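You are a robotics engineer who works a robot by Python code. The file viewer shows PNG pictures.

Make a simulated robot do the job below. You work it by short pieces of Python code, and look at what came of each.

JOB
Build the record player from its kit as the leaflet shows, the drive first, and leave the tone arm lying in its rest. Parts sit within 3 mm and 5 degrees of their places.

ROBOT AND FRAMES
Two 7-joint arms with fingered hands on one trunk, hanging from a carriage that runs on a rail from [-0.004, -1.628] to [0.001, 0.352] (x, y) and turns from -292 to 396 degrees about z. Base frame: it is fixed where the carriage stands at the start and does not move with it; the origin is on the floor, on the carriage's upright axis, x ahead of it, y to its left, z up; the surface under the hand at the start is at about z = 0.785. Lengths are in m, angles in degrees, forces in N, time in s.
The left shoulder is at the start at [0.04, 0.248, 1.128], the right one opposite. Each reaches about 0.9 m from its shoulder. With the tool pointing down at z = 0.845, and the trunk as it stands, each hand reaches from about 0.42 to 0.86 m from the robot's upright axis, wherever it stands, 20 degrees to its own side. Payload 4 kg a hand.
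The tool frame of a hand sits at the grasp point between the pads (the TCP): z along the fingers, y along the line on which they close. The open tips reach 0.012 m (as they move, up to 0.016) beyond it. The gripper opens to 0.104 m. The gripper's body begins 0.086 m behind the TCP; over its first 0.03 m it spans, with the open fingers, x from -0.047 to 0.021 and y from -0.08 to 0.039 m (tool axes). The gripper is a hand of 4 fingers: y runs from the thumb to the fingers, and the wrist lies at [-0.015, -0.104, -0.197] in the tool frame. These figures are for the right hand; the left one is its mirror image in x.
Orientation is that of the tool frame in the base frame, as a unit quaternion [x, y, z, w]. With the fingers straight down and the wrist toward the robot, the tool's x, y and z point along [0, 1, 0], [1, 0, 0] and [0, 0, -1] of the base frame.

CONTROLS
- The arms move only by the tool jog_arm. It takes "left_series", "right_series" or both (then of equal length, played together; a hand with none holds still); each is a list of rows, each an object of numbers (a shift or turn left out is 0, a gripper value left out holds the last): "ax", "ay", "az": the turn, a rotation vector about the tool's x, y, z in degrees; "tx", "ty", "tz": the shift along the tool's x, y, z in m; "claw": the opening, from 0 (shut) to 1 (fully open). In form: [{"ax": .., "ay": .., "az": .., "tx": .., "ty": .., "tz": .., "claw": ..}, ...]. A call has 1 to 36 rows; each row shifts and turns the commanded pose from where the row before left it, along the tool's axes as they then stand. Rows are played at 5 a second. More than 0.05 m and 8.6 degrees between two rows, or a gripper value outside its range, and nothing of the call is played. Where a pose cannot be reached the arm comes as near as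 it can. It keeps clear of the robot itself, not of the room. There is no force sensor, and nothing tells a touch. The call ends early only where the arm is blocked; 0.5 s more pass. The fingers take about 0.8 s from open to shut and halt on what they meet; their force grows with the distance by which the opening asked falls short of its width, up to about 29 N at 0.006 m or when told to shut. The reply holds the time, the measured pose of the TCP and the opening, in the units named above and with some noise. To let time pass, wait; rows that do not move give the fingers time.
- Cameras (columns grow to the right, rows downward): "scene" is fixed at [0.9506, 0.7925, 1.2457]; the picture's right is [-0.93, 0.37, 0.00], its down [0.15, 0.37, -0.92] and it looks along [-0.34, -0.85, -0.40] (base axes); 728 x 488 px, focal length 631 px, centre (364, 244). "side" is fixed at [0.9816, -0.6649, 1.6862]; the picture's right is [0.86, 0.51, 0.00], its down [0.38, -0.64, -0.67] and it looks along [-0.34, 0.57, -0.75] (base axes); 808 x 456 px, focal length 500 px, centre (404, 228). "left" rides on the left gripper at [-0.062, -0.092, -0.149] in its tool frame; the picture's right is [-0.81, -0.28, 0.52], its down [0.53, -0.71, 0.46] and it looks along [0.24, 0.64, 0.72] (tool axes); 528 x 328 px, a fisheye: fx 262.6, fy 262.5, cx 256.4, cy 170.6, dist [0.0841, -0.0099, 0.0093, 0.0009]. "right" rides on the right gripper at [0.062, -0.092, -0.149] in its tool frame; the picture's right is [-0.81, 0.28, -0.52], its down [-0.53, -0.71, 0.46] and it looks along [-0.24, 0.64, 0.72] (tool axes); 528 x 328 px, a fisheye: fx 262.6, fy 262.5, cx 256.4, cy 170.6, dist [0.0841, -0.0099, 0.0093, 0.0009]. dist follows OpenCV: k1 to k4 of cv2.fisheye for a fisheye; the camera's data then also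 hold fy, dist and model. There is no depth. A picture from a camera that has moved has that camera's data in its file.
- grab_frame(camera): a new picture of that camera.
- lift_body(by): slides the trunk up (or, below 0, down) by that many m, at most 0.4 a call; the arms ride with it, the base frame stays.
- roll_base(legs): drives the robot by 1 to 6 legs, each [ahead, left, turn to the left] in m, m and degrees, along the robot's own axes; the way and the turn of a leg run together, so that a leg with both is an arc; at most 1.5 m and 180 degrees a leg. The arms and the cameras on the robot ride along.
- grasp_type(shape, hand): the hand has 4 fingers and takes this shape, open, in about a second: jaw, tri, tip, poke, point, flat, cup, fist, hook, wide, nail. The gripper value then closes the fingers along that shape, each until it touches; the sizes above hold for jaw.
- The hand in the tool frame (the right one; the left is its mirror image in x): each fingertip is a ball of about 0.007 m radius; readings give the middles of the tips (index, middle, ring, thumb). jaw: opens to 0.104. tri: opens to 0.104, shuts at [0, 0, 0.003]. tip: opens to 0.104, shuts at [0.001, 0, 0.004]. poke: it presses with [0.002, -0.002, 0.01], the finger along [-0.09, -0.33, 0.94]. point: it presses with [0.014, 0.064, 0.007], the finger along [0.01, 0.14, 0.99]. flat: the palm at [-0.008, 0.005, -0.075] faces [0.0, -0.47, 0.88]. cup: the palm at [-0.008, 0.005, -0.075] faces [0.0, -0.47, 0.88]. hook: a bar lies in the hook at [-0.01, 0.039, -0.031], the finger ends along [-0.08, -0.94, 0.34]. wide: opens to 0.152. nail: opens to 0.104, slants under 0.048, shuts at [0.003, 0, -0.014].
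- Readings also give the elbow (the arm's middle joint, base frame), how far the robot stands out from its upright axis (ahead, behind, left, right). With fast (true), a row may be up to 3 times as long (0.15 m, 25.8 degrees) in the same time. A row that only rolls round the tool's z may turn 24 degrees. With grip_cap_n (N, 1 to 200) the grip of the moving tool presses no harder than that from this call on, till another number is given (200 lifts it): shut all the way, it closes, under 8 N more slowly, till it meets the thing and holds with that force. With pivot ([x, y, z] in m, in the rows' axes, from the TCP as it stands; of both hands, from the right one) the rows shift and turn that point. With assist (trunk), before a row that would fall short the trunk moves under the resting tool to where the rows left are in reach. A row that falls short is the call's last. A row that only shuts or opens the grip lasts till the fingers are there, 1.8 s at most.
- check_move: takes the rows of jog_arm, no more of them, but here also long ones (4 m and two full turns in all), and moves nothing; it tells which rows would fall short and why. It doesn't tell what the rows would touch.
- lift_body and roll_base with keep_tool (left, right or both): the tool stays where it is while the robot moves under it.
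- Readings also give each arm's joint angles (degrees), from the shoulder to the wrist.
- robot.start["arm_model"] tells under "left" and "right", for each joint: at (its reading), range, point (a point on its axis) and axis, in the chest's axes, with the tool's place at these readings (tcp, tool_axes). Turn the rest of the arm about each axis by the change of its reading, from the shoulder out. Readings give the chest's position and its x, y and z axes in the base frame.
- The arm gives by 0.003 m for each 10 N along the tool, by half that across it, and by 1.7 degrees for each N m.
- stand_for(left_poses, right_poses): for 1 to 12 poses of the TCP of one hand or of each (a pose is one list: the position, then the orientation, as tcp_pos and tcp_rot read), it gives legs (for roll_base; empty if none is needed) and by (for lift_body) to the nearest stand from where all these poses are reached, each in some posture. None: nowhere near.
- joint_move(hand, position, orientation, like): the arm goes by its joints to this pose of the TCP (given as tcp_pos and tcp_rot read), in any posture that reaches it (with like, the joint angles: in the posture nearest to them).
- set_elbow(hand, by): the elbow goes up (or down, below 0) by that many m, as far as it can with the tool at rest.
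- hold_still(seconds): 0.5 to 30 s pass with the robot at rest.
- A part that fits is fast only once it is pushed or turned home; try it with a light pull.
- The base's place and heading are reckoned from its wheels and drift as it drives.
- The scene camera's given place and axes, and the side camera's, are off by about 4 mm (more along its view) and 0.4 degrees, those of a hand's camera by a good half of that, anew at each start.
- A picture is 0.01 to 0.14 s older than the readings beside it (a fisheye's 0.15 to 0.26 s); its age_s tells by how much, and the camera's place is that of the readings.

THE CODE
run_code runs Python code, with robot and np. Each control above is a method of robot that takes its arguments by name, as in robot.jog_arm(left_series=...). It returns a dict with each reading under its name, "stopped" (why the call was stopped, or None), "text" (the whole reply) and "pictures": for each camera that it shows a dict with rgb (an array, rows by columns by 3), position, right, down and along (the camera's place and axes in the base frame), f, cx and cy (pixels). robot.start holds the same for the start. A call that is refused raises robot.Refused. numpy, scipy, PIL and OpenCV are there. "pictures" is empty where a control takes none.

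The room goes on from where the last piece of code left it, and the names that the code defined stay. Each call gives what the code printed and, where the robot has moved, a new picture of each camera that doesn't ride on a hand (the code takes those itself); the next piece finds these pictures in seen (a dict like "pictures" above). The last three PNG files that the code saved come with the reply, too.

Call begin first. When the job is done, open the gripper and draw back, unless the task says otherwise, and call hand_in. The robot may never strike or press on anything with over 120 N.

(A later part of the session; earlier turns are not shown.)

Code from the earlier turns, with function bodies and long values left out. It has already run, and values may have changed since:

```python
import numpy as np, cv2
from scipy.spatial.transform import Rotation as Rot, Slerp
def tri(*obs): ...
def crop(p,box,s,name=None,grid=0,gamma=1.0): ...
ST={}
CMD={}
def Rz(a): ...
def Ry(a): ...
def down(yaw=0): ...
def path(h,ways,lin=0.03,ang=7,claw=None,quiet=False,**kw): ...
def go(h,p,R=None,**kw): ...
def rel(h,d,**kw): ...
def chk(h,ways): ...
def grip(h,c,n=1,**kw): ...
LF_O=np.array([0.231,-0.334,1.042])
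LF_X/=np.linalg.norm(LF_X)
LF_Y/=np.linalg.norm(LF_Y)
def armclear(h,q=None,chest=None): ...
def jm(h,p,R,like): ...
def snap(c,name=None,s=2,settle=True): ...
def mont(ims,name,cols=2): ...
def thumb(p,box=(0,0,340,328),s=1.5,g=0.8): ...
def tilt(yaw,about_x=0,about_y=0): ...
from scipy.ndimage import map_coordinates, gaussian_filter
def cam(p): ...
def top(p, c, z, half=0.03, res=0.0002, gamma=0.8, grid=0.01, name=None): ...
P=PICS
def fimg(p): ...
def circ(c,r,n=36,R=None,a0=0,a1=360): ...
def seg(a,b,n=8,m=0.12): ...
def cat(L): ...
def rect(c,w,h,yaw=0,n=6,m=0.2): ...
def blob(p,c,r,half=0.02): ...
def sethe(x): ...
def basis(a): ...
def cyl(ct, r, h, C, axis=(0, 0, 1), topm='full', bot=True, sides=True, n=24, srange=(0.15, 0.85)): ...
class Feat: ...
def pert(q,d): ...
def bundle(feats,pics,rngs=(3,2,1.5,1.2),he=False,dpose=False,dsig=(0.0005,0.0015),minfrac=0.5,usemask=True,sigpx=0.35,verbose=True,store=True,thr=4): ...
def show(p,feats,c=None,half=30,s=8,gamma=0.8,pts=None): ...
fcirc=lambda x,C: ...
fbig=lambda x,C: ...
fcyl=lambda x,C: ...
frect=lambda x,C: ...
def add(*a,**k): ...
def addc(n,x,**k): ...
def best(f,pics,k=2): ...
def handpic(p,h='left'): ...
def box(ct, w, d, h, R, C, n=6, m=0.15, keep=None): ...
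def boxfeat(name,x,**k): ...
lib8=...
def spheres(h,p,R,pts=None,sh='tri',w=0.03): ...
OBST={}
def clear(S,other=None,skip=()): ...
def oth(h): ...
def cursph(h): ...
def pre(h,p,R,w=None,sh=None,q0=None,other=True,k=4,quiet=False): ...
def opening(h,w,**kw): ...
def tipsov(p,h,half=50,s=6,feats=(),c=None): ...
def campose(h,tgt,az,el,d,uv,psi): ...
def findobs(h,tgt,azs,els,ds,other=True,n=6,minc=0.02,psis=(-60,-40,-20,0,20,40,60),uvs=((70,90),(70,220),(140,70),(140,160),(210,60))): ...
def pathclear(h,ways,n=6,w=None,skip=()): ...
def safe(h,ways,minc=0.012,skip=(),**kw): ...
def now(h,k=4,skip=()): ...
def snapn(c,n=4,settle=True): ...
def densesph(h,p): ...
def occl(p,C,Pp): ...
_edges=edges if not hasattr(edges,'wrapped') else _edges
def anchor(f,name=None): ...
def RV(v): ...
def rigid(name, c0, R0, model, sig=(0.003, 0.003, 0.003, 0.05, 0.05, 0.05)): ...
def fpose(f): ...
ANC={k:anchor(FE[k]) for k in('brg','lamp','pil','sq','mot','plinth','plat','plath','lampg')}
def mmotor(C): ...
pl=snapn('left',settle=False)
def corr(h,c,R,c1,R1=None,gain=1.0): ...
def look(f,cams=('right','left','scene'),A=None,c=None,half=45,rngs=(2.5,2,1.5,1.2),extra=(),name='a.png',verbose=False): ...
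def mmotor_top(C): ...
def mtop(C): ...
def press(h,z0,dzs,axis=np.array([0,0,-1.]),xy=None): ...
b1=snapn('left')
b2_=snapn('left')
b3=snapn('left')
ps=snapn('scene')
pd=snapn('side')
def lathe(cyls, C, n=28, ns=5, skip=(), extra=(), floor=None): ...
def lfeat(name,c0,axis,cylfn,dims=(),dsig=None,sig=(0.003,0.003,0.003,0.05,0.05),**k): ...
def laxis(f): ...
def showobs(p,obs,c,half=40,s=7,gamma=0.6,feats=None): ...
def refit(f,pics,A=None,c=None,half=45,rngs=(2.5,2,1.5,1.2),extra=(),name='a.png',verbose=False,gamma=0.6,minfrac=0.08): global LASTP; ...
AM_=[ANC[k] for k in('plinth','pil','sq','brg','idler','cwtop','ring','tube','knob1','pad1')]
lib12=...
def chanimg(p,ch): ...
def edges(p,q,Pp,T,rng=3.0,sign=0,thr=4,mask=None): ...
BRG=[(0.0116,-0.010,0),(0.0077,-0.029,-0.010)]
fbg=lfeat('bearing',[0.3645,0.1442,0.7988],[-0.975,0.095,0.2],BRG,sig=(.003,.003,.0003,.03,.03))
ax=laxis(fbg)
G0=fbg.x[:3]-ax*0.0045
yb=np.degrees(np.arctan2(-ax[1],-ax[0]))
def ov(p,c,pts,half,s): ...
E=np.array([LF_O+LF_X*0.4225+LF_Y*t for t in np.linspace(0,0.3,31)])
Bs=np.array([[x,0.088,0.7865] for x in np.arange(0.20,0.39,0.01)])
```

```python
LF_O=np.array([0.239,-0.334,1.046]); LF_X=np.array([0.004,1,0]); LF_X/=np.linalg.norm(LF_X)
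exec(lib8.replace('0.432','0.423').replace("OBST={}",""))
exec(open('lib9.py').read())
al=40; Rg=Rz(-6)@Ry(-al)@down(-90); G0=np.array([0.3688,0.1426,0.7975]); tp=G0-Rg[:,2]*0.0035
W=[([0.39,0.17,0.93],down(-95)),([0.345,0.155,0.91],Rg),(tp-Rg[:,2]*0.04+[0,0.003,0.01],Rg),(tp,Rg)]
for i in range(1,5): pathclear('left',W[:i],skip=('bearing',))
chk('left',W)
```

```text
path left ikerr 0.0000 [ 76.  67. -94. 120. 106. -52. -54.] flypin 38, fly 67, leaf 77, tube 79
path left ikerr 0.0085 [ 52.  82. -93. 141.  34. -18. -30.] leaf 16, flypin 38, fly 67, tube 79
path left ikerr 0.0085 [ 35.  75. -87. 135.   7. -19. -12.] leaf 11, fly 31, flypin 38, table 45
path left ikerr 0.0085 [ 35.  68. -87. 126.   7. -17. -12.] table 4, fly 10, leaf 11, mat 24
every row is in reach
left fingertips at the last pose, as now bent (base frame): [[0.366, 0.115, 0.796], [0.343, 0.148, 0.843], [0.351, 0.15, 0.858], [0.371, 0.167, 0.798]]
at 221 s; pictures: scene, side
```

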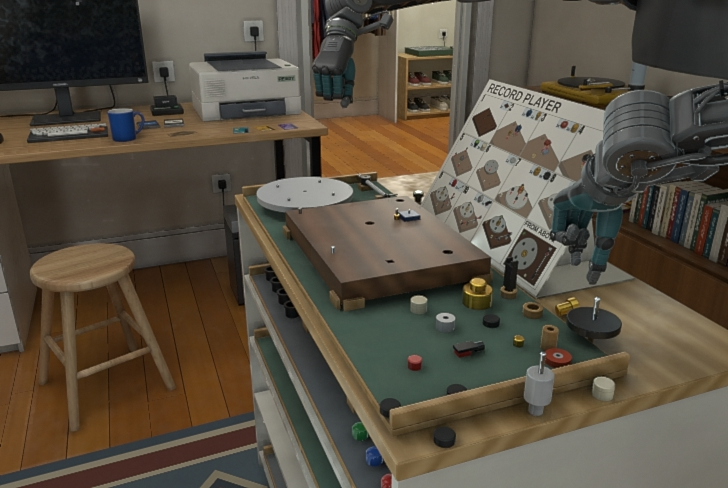

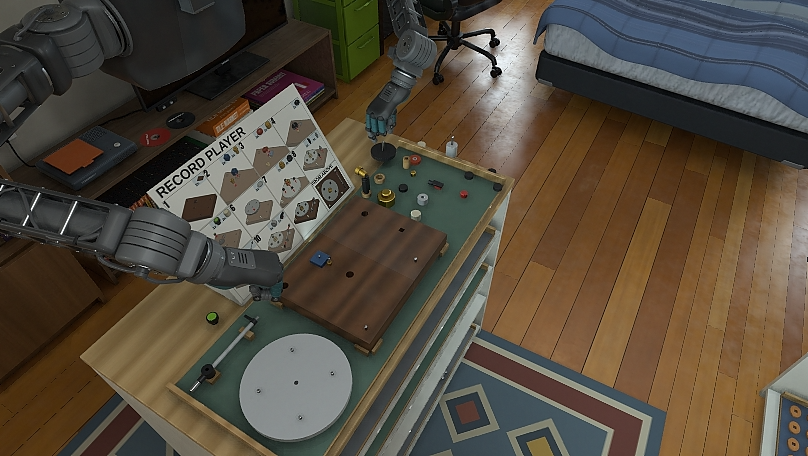

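```python
W=[([0.385,0.16,0.915],down(-96)),([0.365,0.153,0.88],Rz(-6)@Ry(-20)@down(-90))]
safe('left',W,minc=0.012,lin=0.015,ang=4); now('left')
W=[(tp-Rg[:,2]*0.03+[0,0.002,0.012],Rg)]
safe('left',W,minc=0.009,lin=0.01,ang=3,skip=('bearing',)); now('left')
pl=snapn('left'); ps=snapn('scene')
crop(pl,(130,60,460,328),3,'a.png',gamma=0.8); crop(ps,(480,150,728,380),4,'b.png',gamma=0.8)
```

```text
path left ikerr 0.0000 [  67.   72. -100.  131.   72.  -31.  -45.] leaf 24, flypin 36, fly 49, bearing 59
left p [0.366  0.1519 0.8798] err mm [ 1.  -1.1 -0.2] rot [ 0.1  0.1 -0. ] w 0.034 elb [0.1606, 0.5467, 1.1958] J [68.8, 71.8, -101.6, 131.5, 71.5, -30.8, -43.6] chz 1.2486
now left leaf 24, flypin 45, fly 49, bearing 59
path left ikerr 0.0000 [ 37.  74. -88. 133.   8. -19. -12.] leaf 8, fly 26, table 39, flypin 44
Traceback (most recent call last):
  File "code42", line 5, in <module>
    safe('left',W,minc=0.009,lin=0.01,ang=3,skip=('bearing',)); now('left')
    ~~~~^^^^^^^^^^^^^^^^^^^^^^^^^^^^^^^^^^^^^^^^^^^^^^^^^^^^^^
RuntimeError: clearance
at 223 s; pictures: scene, side
```

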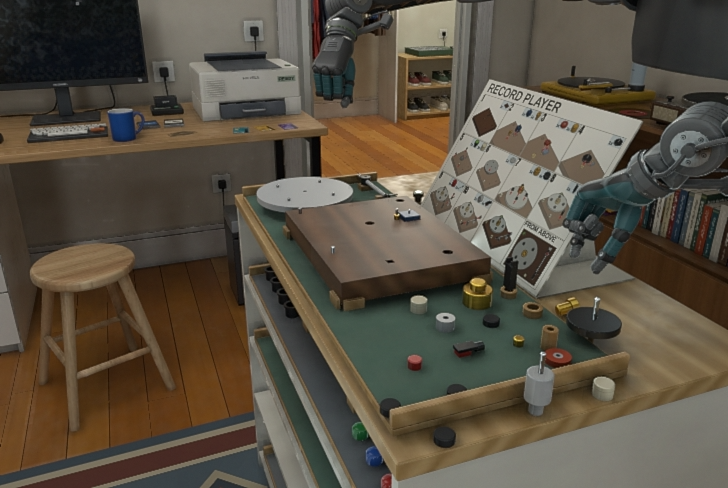

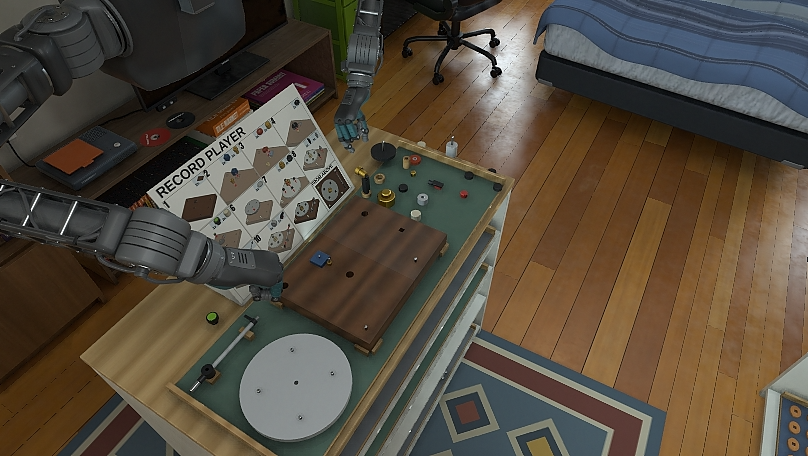

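```python
W=[(tp-Rg[:,2]*0.03+[0,0.008,0.012],Rg)]
safe('left',W,minc=0.009,lin=0.006,ang=2,skip=('bearing',)); now('left')
pl=snapn('left'); ps=snapn('scene')
crop(pl,(130,60,460,328),3,'a.png',gamma=0.8); crop(ps,(480,150,728,380),4,'b.png',gamma=0.8)
```

```text
path left ikerr 0.0000 [ 37.  75. -88. 133.   8. -18. -12.] leaf 11, fly 22, table 39, flypin 43
left p [0.3444 0.1518 0.8366] err mm [-3.  -1.1  1.4] rot [-0.  0.  0.] w 0.034 elb [0.1136, 0.553, 1.1597] J [38.6, 74.6, -89.8, 133.5, 6.7, -18.2, -10.7] chz 1.2486
now left leaf 22, bearing 22, fly 22, table 39
at 226 s; pictures: scene, side, a.png, b.png
```

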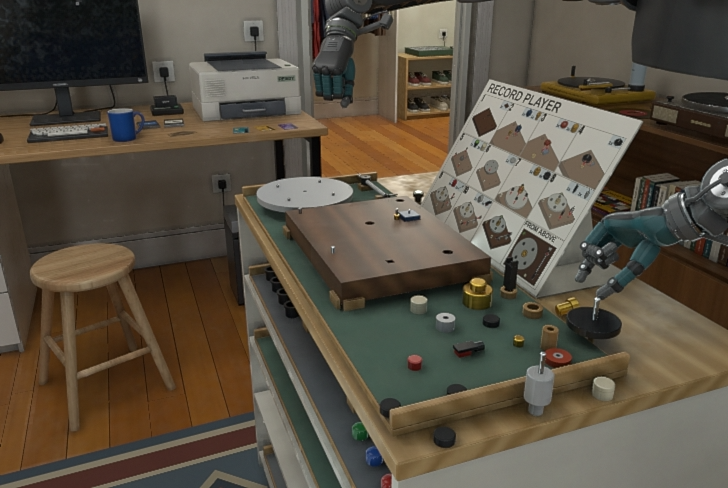

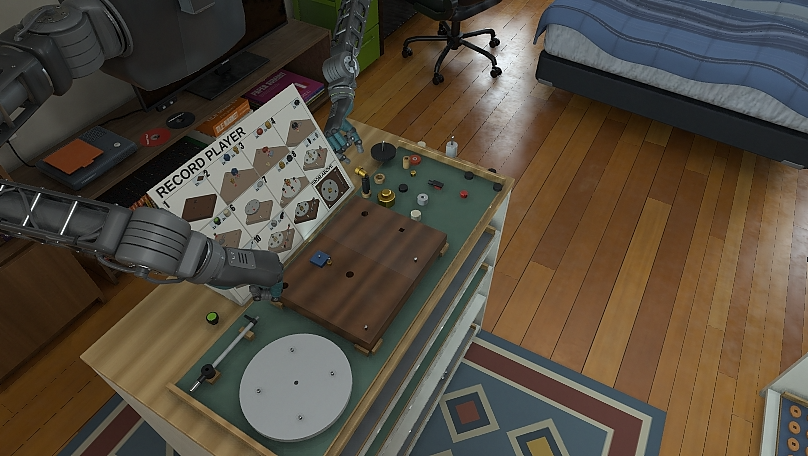

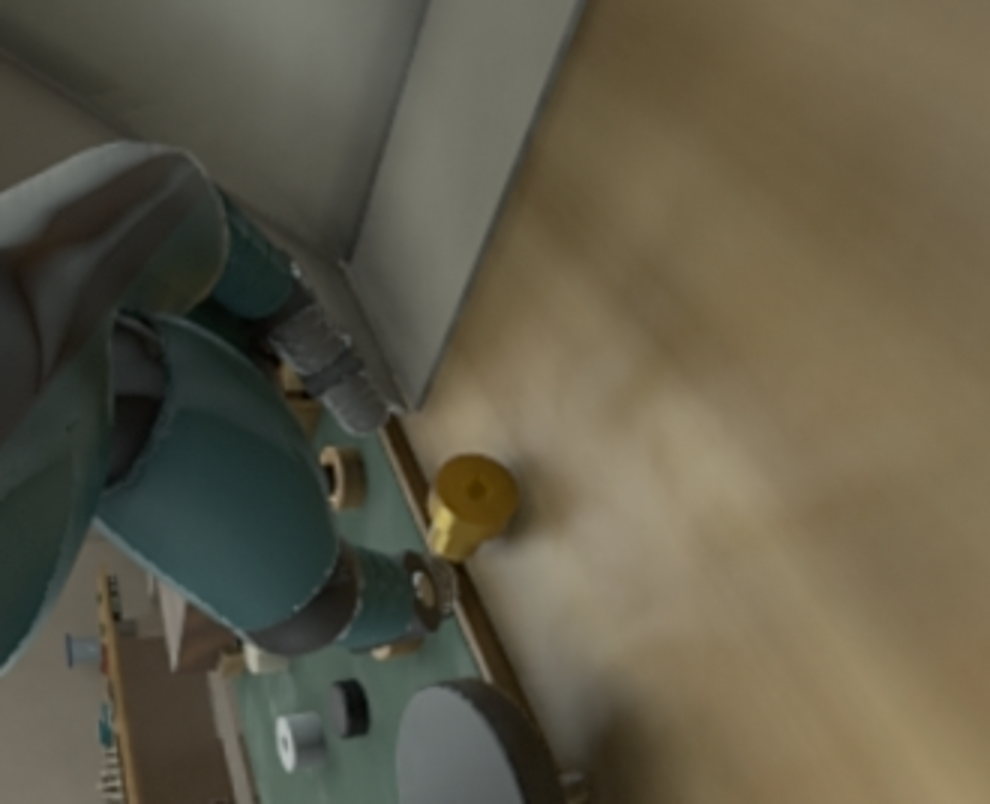

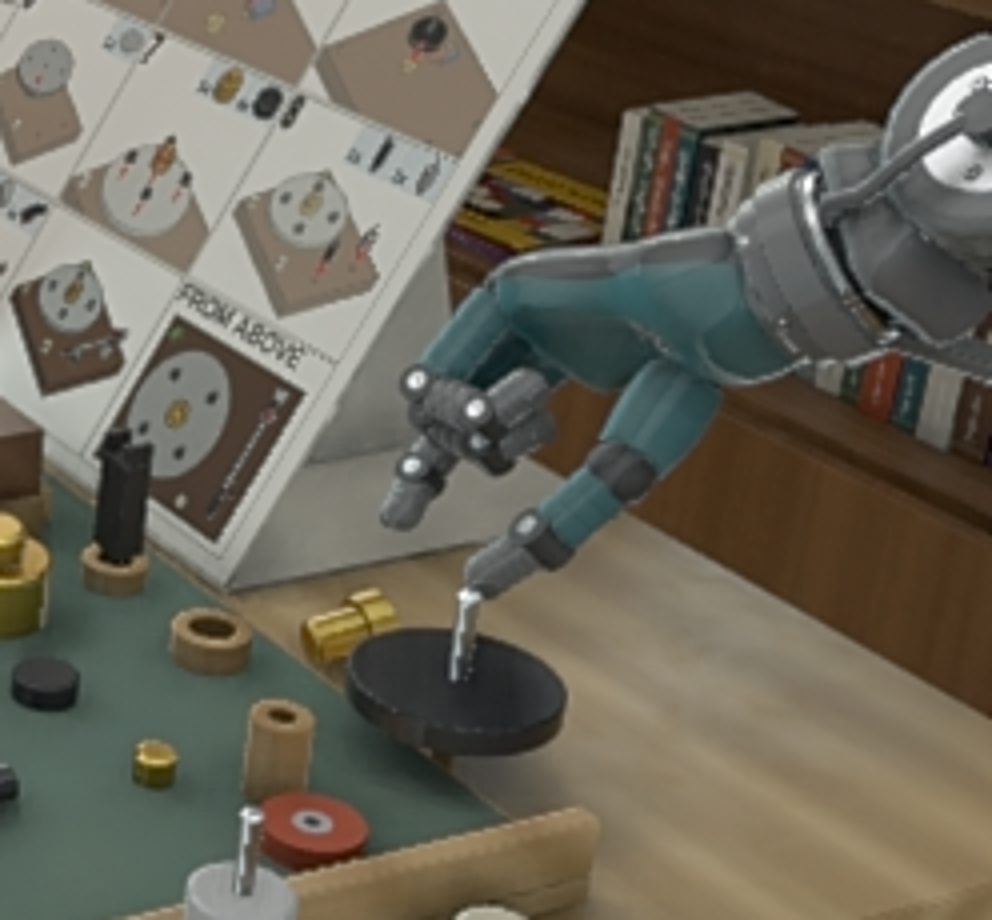

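```python
fbg=lfeat('bearing',[0.3642,0.1428,0.7983],[-0.975,0.105,0.2],lambda d:[(d[0],-0.01,0),(d[1],-0.029,-0.010)],dims=[0.0116,0.0077],sig=(.003,.003,.001,.03,.03)); fbg.sign='brass'
refit(fbg,[pl,b1,b2_,b3,P[57]],A=AM_,half=32,c=[0.375,0.143,0.797],rngs=(2.5,1.5,1.2),gamma=0.9);
G0=fbg.x[:3]-laxis(fbg)*0.0048; print(G0)
tp=G0-Rg[:,2]*0.0033
path('left',[(tp-Rg[:,2]*0.015+[0,0.001,0.004],Rg),(tp,Rg)],lin=0.004)
pl=snapn('left'); ps=snapn('scene')
mont([tipsov(pl,'left',45,6,[fbg]),tipsov(ps,'left',45,6,[fbg])],'b.png')
```

```text
bearing [363.92 142.66 796.83] axis [-0.9832  0.1126  0.1437] dims [11.39  7.35] n [55, 60, 65, 58, 56]
dpose [('left', [-0.4, -0.1, 0.1, 0.1, 0.3, 0.8]), ('left', [-0.2, -0.1, -0.3, 1.9, 1.7, 0.4]), ('left', [-0.1, 0.1, -0.8, 1.5, -0.1, -1.5]), ('left', [0.7, -0.9, -0.0, 0.1, -0.3, -1.0]), ('left', [0.4, -0.3, -0.4, 0.7, 3.0, 2.3])]
[0.3686 0.1421 0.7961]
left p [0.3661 0.1418 0.7985] err mm [-0.4 -0.5 -0.2] rot [-0.1  0.  -0.1] w 0.034 elb [0.1318, 0.5378, 1.1304] J [39.1, 68.1, -91.5, 125.8, 3.0, -16.9, -7.5] chz 1.2462
at 229 s; pictures: scene, side, a.png, b.png
```

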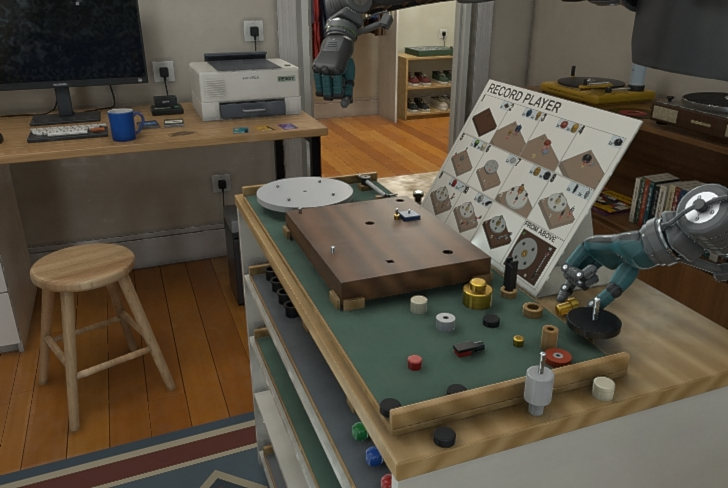

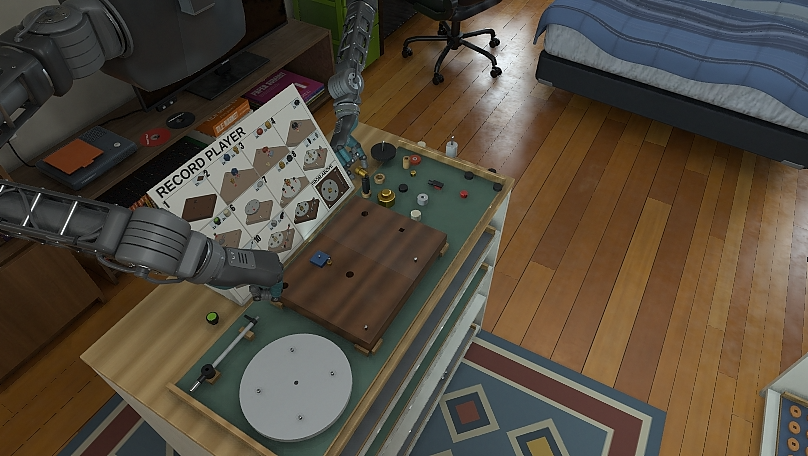

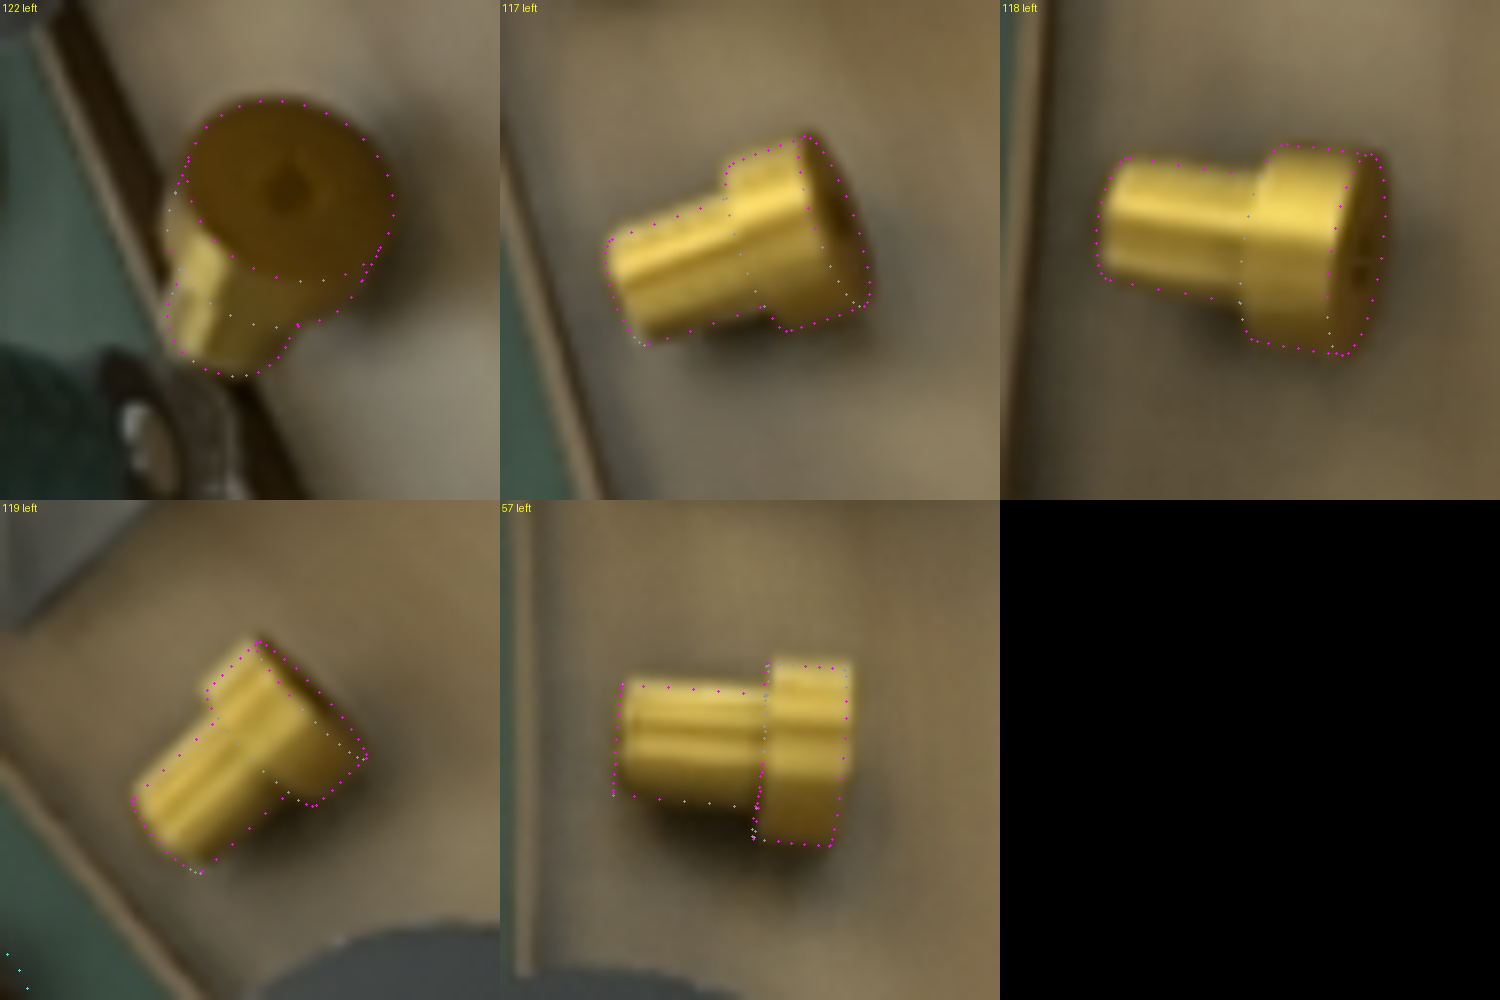

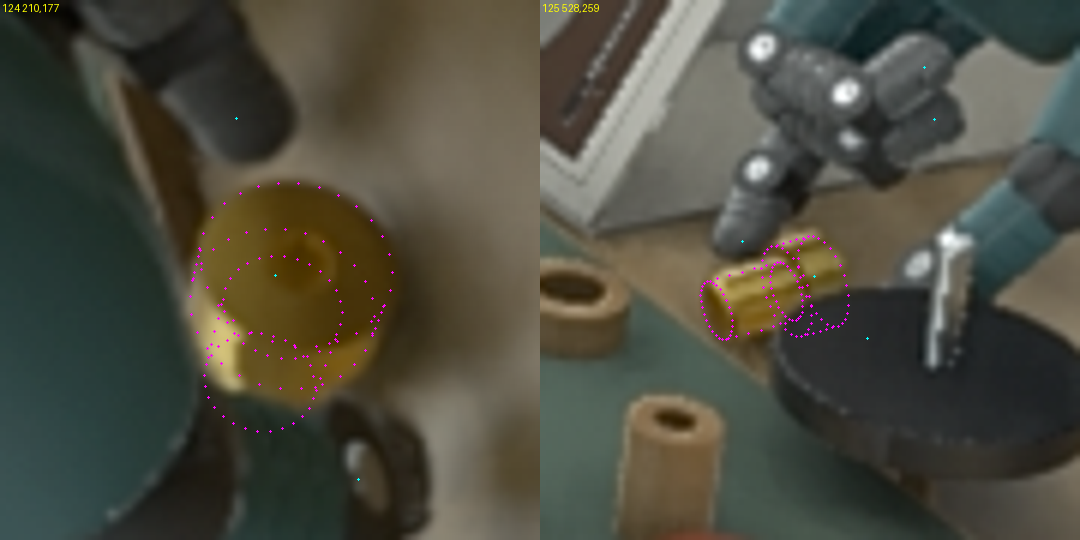

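```python
rel('left',[0,0,0.0007],quiet=True)
grip('left',0,n=3,grip_cap_n=3); p1=snapn('left')
grip('left',0,n=3,grip_cap_n=9); p2=snapn('left')
path('left',[(CMD['left'][0]+[-0.003,0.001,0.008],None),(tp-Rg[:,2]*0.03+[0,0.008,0.012],Rg)],lin=0.005)
p3=snapn('left'); ps=snapn('scene')
mont([show(p,[],c=p['cmd']['left'][0],half=40,s=6) for p in(p1,p2,p3)]+[tipsov(ps,'left',40,6)],'a.png',2); print(ST['left_width'],ST['left_fingertips'])
```

```text
left width 0.0167 tips [[-0.0007, 0.016, 0.0049], [0.0084, -0.0044, -0.0525], [0.0249, -0.0067, -0.0597], [0.0001, -0.0186, 0.0034]] None
left width 0.0172 tips [[-0.0007, 0.0139, 0.0038], [0.0083, -0.0023, -0.0578], [0.025, -0.0045, -0.0651], [-0.0011, -0.0184, 0.0026]] None
left p [0.3464 0.1495 0.8328] err mm [-1.  -2.9 -0.8] rot [-0.  0.  0.] w 0.0172 elb [0.117, 0.5524, 1.1548] J [40.8, 74.1, -92.1, 133.1, 5.2, -18.3, -8.9] chz 1.2462
0.0172 [[-0.0007, 0.0139, 0.0038], [0.0081, -0.0034, -0.0588], [0.025, -0.0045, -0.0651], [-0.0011, -0.0184, 0.0026]]
at 236 s; pictures: scene, side, a.png
```

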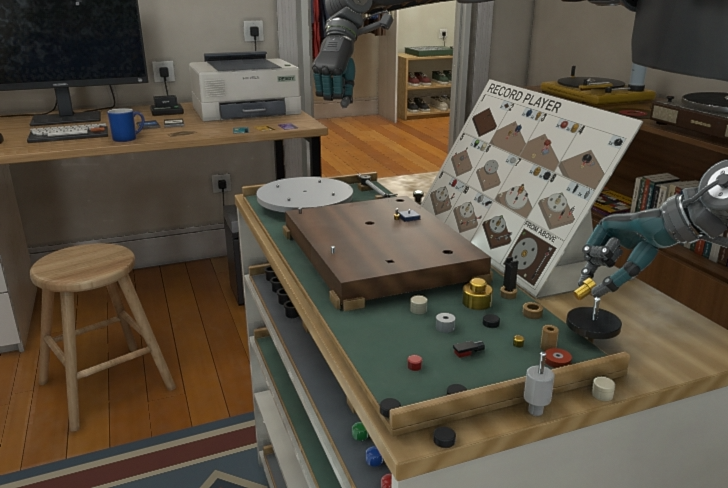

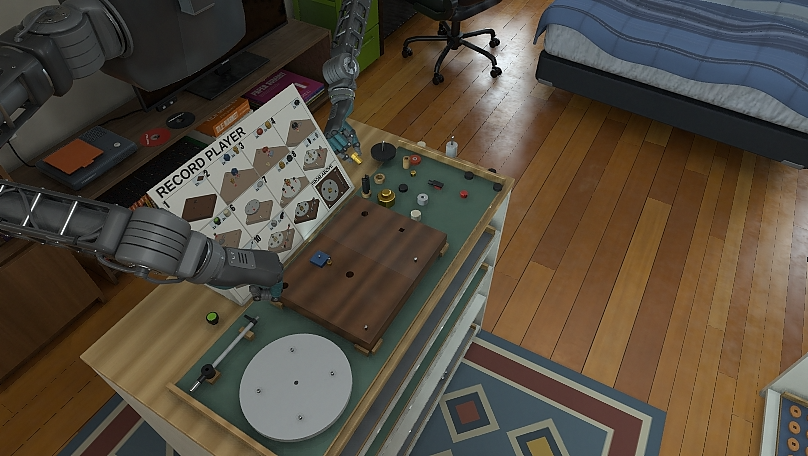

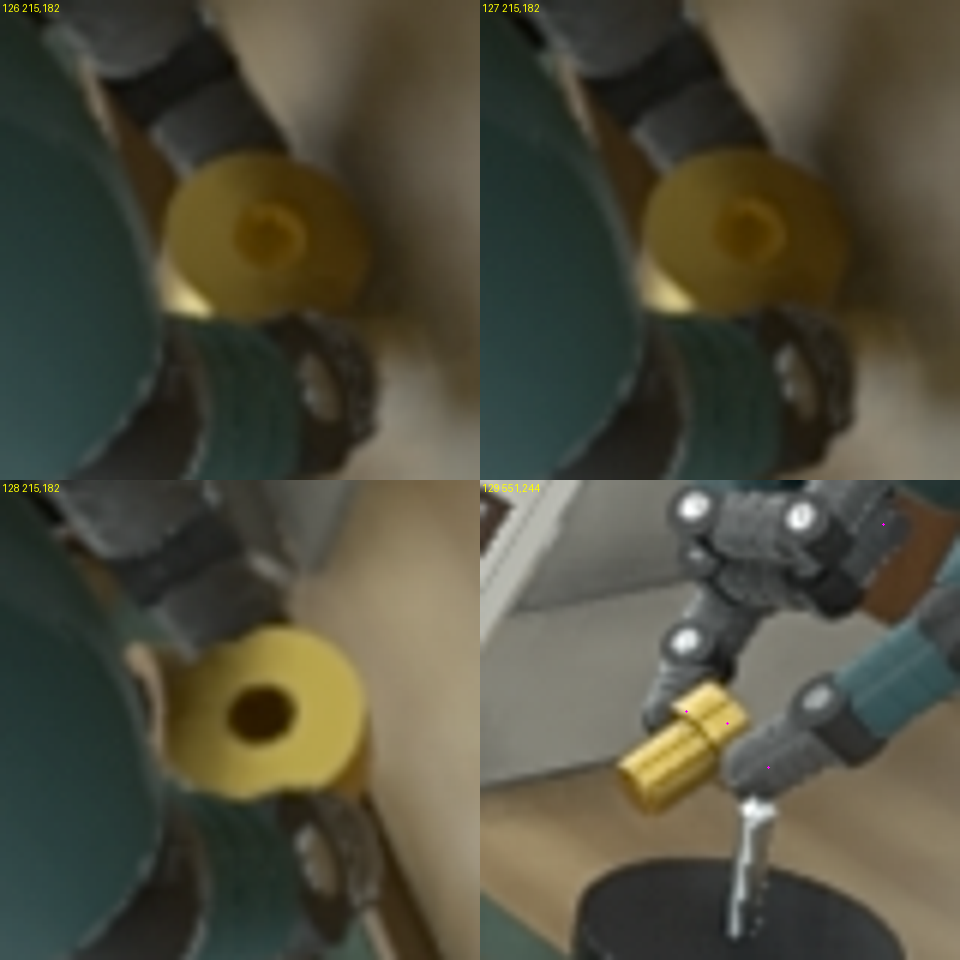

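```python
del OBST['bearing']
W=[([0.36,0.157,0.88],Rz(-6)@Ry(-20)@down(-90)),([0.385,0.16,0.915],down(-96)),([0.48,0.12,0.92],down(-80)),([0.56,-0.05,0.905],down(-50))]
safe('left',W,minc=0.009,lin=0.012,ang=3)
pl=snapn('left'); ps=snapn('scene'); pd=snapn('side')
mont([tipsov(pl,'left',40,6),tipsov(ps,'left',30,8),tipsov(pd,'left',30,8)],'a.png',3)
```

```text
path left ikerr 0.0000 [ 78.  23. -97.  88.  64. -44.  25.] leaf 19, fly 29, table 45, flypin 49
left p [ 0.5604 -0.0528  0.9065] err mm [ 0.4 -2.8  1.5] rot [-0.   0.4 -0.2] w 0.0154 elb [0.3534, 0.3373, 1.2101] J [84.7, 20.9, -105.3, 87.7, 68.4, -38.3, 28.1] chz 1.247
at 245 s; pictures: scene, side, a.png
```

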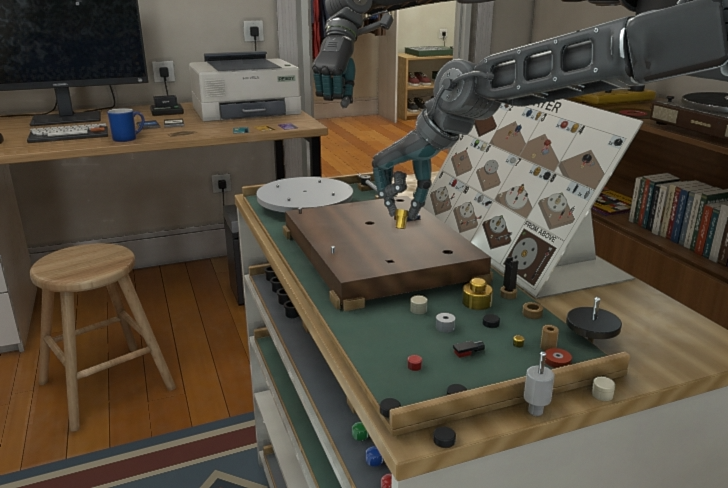

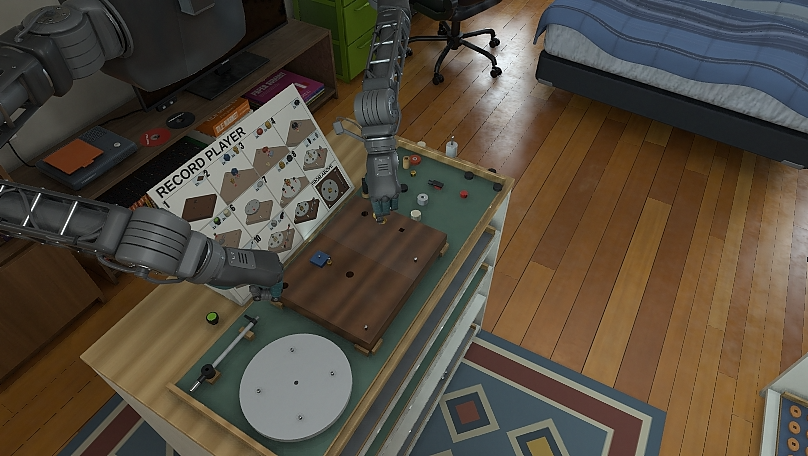

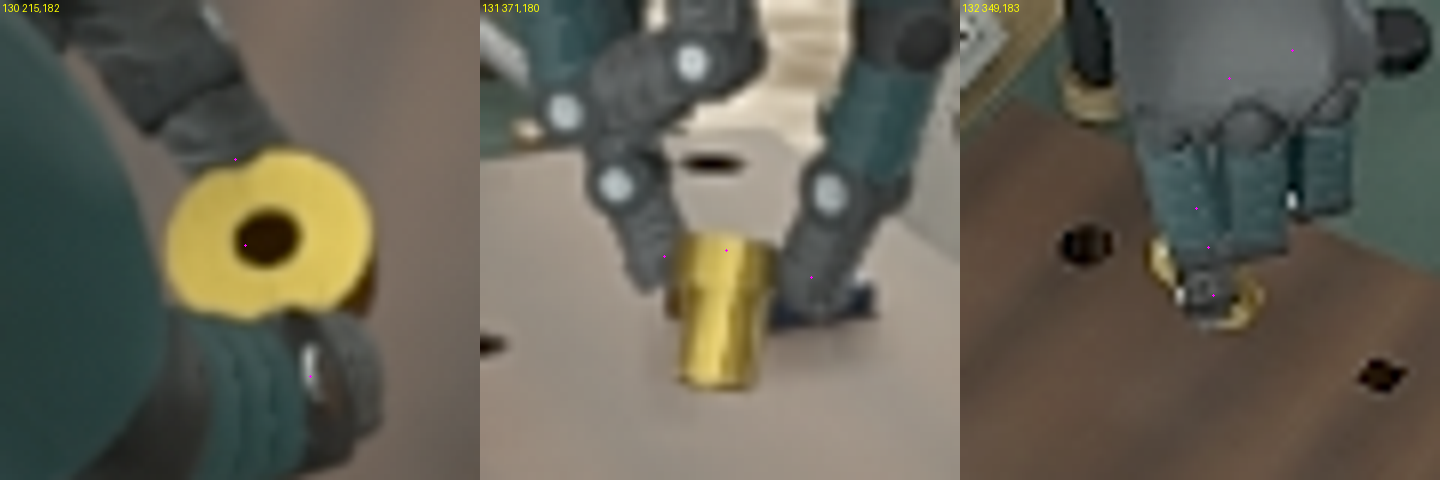

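```python
safe('left',[([0.560,-0.179,0.88],down(-50))],minc=0.012,lin=0.015)
OP=findobs('right',[0.5626,-0.179,0.853],(-70,-85,-100),(22,30),(0.17,0.20),minc=0.025,psis=(-60,-45,-30,-15,0,15),n=8)
```

```text
path left ikerr 0.0000 [  80.   -1. -104.   67.   67.  -39.   30.] plinth 30, post 33, motor 41, mat 73
left p [ 0.5587 -0.1822  0.8799] err mm [-1.3 -3.2 -0.1] rot [-0.2  0.4 -0.2] w 0.0145 elb [0.3545, 0.2107, 1.1793] J [78.7, -1.1, -103.3, 66.1, 67.1, -39.5, 29.3] chz 1.2483
0 (-100, 30, 0.17, (70, 90), -45) [ 0.6874 -0.2331  0.8901] [  45.   43.  -55.   66.  134.  -36. -107.] other 39, kpin2 44, leaf 45
1 (-100, 30, 0.2, (70, 220), -30) [ 0.6639 -0.2339  0.9026] [ 45.  40. -53.  53. 152. -54. -95.] leaf 29, other 48, kpin2 53
2 (-100, 30, 0.2, (70, 90), -45) [ 0.6829 -0.2587  0.9051] [  46.   47.  -55.   67.  137.  -38. -107.] other 56, kpin2 60, leaf 62
3 (-100, 22, 0.2, (70, 90), -45) [ 0.6817 -0.2653  0.8965] [  40.   43.  -47.   61.  144.  -44. -115.] leaf 44, kpin2 49, plinth 55
4 (-85, 30, 0.2, (70, 90), -45) [ 0.6994 -0.2248  0.9051] [  56.   35.  -60.   45.  140.  -59. -117.] leaf 28, other 53, kpin2 58
5 (-100, 22, 0.17, (70, 90), -45) [ 0.6866 -0.2379  0.8853] [  40.   40.  -47.   61.  142.  -42. -115.] leaf 29, kpin2 33, plinth 43
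6 (-100, 22, 0.2, (70, 90), -60) [ 0.6753 -0.2513  0.9278] [  37.   43.  -41.   65.  145.  -48. -129.] leaf 46, other 49, platter 64
7 (-85, 30, 0.2, (70, 90), -30) [ 0.7007 -0.2422  0.8749] [  58.   33.  -64.   39.  137.  -58. -104.] leaf 29, kpin2 36, plinth 44
at 247 s; pictures: scene, side
```

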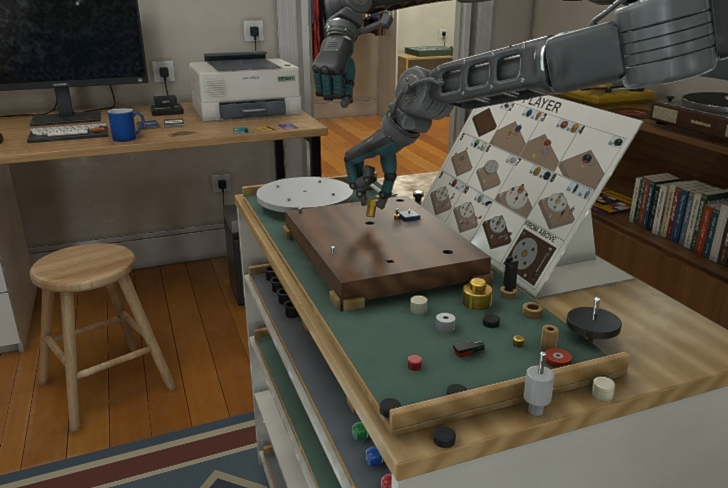

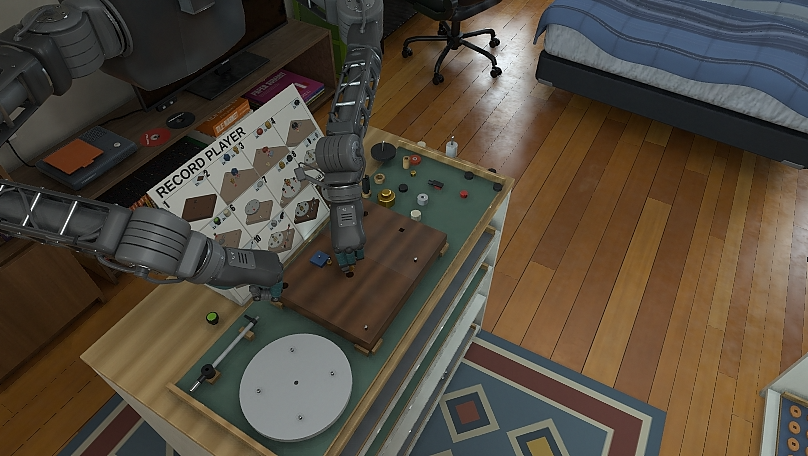

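```python
p_,R_=OP[2]
safe('right',[(p_+[-0.01,-0.05,0.05],R_),(p_,R_)],minc=0.03); now('right')
pr=snapn('right'); pl=snapn('left',settle=False); ps=snapn('scene',settle=False)
mont([tipsov(pr,'left',40,6),tipsov(pl,'left',40,6),tipsov(ps,'left',24,10)],'a.png',3); print(ST['left_width'],ST['left_fingertips'])
```

```text
path right ikerr 0.0000 [  52.   49.  -67.   67.  149.  -35. -113.] other 56, kpin2 60, plinth 69, leaf 76
right p [ 0.685  -0.2567  0.9051] err mm [2.1 2.  0. ] rot [-0.2  0.   0.2] w 0.0959 elb [0.2255, -0.4692, 1.0921] J [47.1, 47.2, -57.2, 67.3, 138.2, -37.2, -107.1] chz 1.2485
now right other 56, kpin2 60, leaf 63, plinth 69
0.0145 [[-0.0007, 0.0139, 0.0038], [0.0081, -0.0034, -0.0588], [0.025, -0.0045, -0.0651], [-0.0003, -0.0173, 0.0032]]
at 250 s; pictures: scene, side, a.png
```

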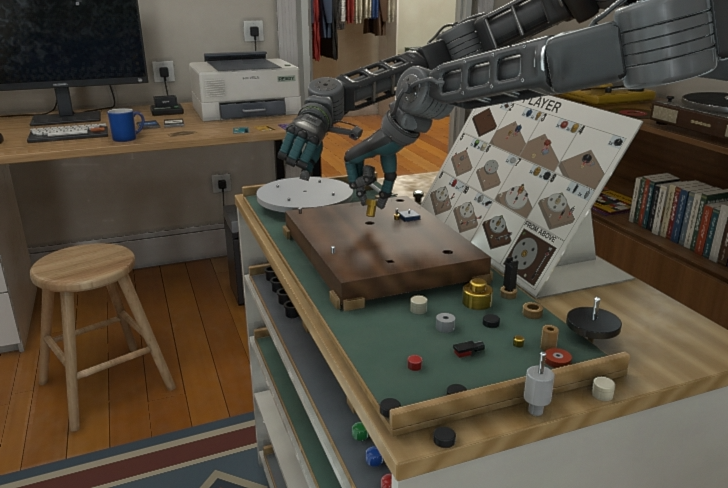

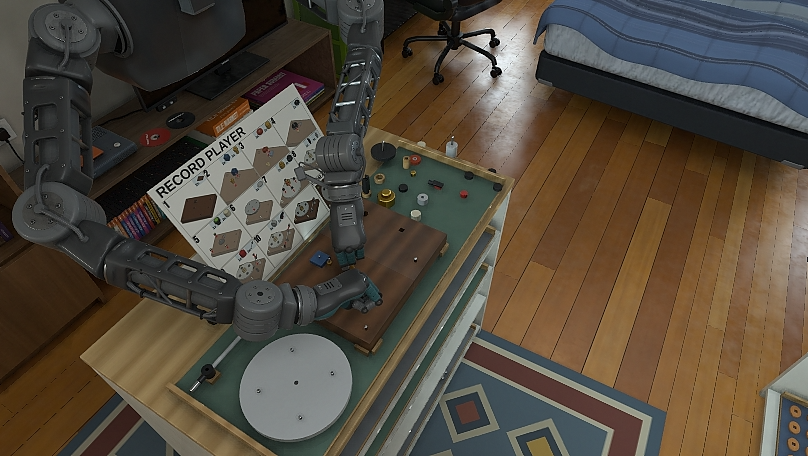

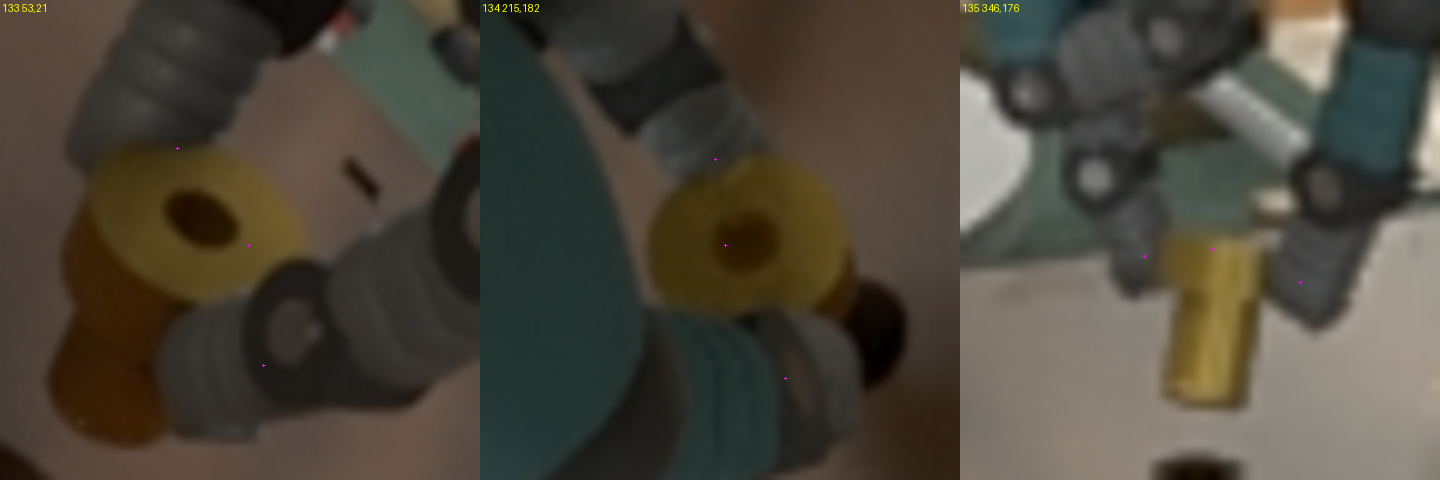

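```python
AA=[ANC[k] for k in('brg','lamp','pil','sq','plinth','post','lampg','kpin1','kpin2')]
bundle(AA,[pr,pl,ps],rngs=(2.5,1.5),dpose=True,minfrac=0.15,thr=2.5,verbose=False)
T0,e=tri((cam(pr),(85.8,56.8)),(cam(pl),(258.8,222.0))); print(T0,e)
Bt,e=tri((cam(pr),(53+113/6-.5,21+400/6-.5)),(cam(ps),(346+247/10-.5,176+403/10-.5))); print(Bt,e,np.linalg.norm(Bt-T0))
def fbear(c,a,**k):
    f=lfeat('bearing',c,a,lambda d:[(d[0],-d[1],0),(d[2],-d[3],-d[1])],dims=[0.0117,0.010,0.0077,0.029],dsig=[0.0003]*4,sig=(.002,.002,.002,.08,.08),extra=[(0.0038,0)],**k); return f
f=fbear(T0,T0-Bt); refit(f,[pr,pl,ps],half=36,c=T0-[0,0,0.012]);
```

```text
[ 0.5554 -0.1806  0.8805] [0.15, 0.13]
[ 0.5636 -0.1732  0.8537] [0.6, 0.23] 0.029054370510735835
bearing [ 555.52 -180.73  880.41] axis [-0.2786 -0.2815  0.9182] dims [11.8  10.08  7.62 29.09] n [60, 48, 66]
dpose [('right', [1.4, 2.1, 0.9, -1.6, -2.9, 0.1]), ('left', [-1.6, -0.9, 0.1, -0.4, 2.5, -1.7])]
at 250 s; pictures: a.png
```

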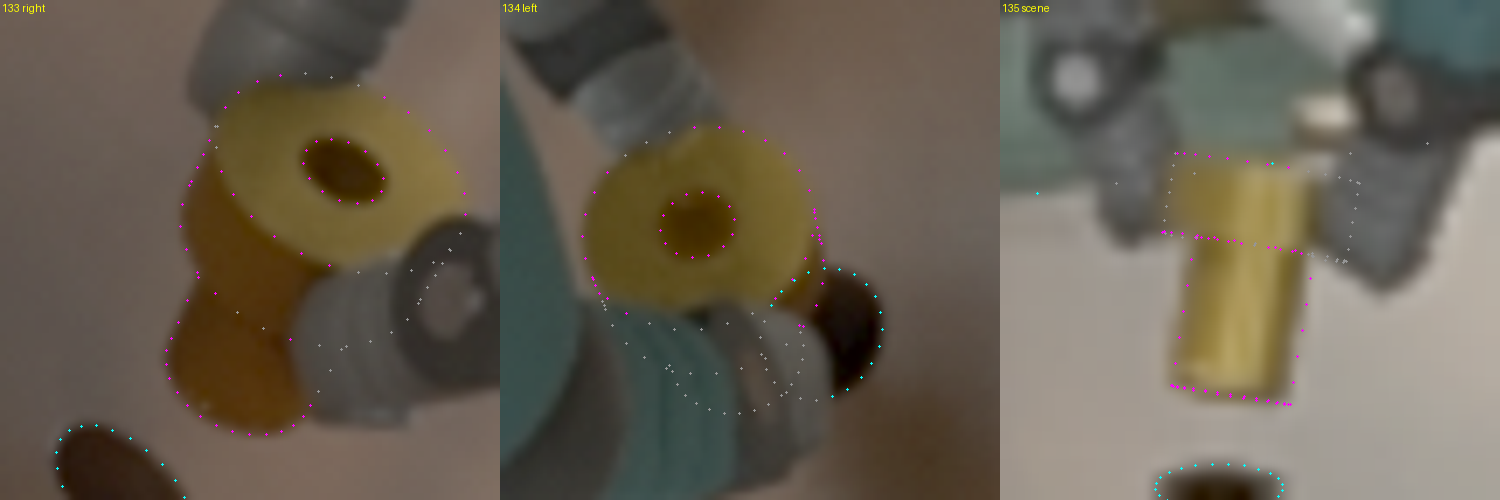

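```python
exec(open('lib6.py').read().replace('dsig=(0.0005,0.0015)','dsig=(0.001,0.002)').split("def show(")[0])
def align(h,c,a,c1,a1=(0,0,1),gain=1.0,yaw=0):
    v=np.cross(a,a1); s=np.linalg.norm(v); dR=np.eye(3) if s<1e-9 else Rot.from_rotvec(v/s*np.arctan2(s,np.dot(a,a1))*gain).as_matrix()
    dR=Rz(yaw)@dR; p,Rt=CMD[h]; return np.asarray(c1)+dR@(p-c),dR@Rt
HB=np.array([0.56258,-0.17899,0.8385])
a=laxis(f); cb=f.x[:3]-a*0.029
W=align('left',cb,a,HB+[0,0,0.006],yaw=12)
safe('left',[W],minc=0.012,lin=0.004,ang=2)
f=fbear(HB+[0,0,0.035],[0,0,1]); look(f,half=36,c=HB+[0,0,0.018],rngs=(4,3,2,1.5,1.2));
```

```text
path left ikerr 0.0000 [ 71.   5. -95.  64.  79. -31.  29.] plinth 22, post 33, motor 41, other 57
left p [ 0.5643 -0.1782  0.8724] err mm [-2.  -1.4  1. ] rot [-0.  -0.  -0.2] w 0.0151 elb [0.3473, 0.243, 1.1412] J [70.6, 4.7, -95.3, 63.6, 79.1, -31.0, 29.0] chz 1.2483
bearing [ 562.22 -179.69  873.23] axis [-0.0023 -0.0131  0.9999] dims [11.96  9.97  7.7  28.84] n [77, 53, 63]
dpose [('right', [1.4, 1.9, 1.0, -1.8, -3.3, 0.1]), ('left', [-1.7, -1.5, 0.1, -2.3, 2.4, -1.0])]
at 254 s; pictures: scene, side, a.png
```

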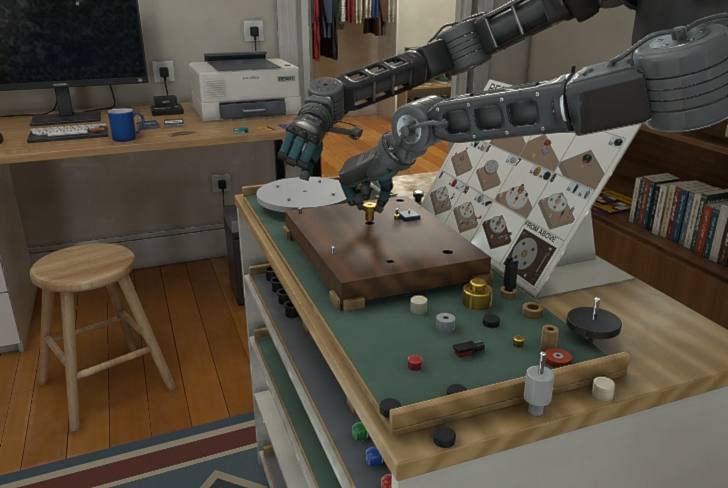

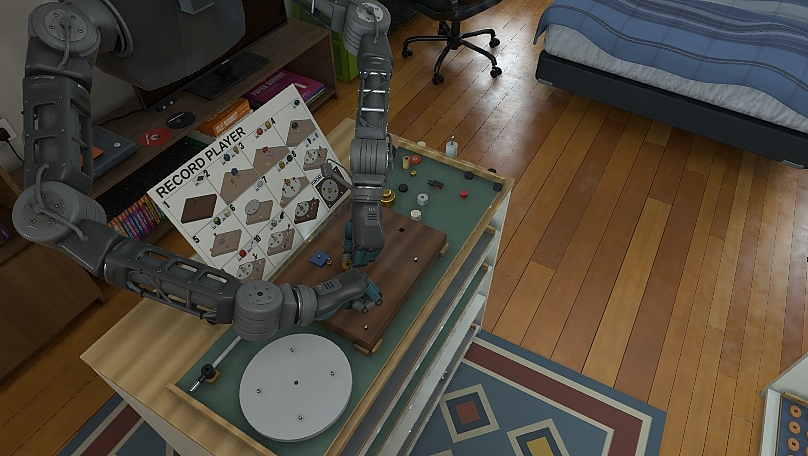

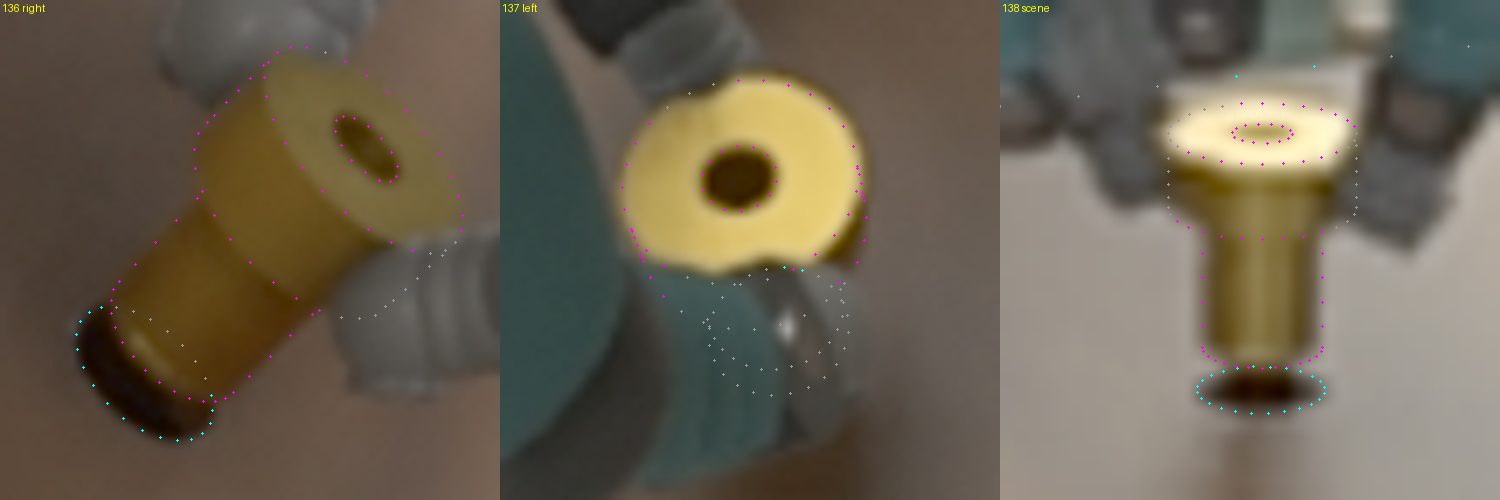

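```python
a=laxis(f); cb=f.x[:3]-a*0.029
go('left',*align('left',cb,a,HB+[0,0,0.003],gain=0.7),lin=0.002)
rel('left',[0,0,-0.010],lin=0.0015)
f=fbear(HB+[0,0,0.022],[0,0,1],floor=-0.021); look(f,half=36,c=HB+[0,0,0.012],rngs=(3,2,1.5,1.2));
```

```text
left p [ 0.5643 -0.1785  0.8686] err mm [-2.4 -2.3 -0. ] rot [-0.   0.2 -0.2] w 0.015 elb [0.3447, 0.2441, 1.1328] J [70.0, 4.8, -94.9, 63.0, 79.9, -30.7, 27.7] chz 1.2483
left p [ 0.5659 -0.1782  0.8598] err mm [-0.8 -2.   1.2] rot [ 0.   0.1 -0.1] w 0.0153 elb [0.3429, 0.2416, 1.13] J [69.0, 4.3, -94.8, 61.7, 80.2, -30.1, 26.3] chz 1.2483
bearing [ 563.02 -177.62  860.5 ] axis [-0.007   0.0346  0.9994] dims [11.98 10.01  7.75 29.  ] n [56, 47, 45]
dpose [('right', [1.4, 1.9, 1.1, -2.2, -2.6, -0.3]), ('left', [-0.9, -0.7, 0.2, -1.1, 3.8, -1.6])]
at 257 s; pictures: scene, side, a.png
```

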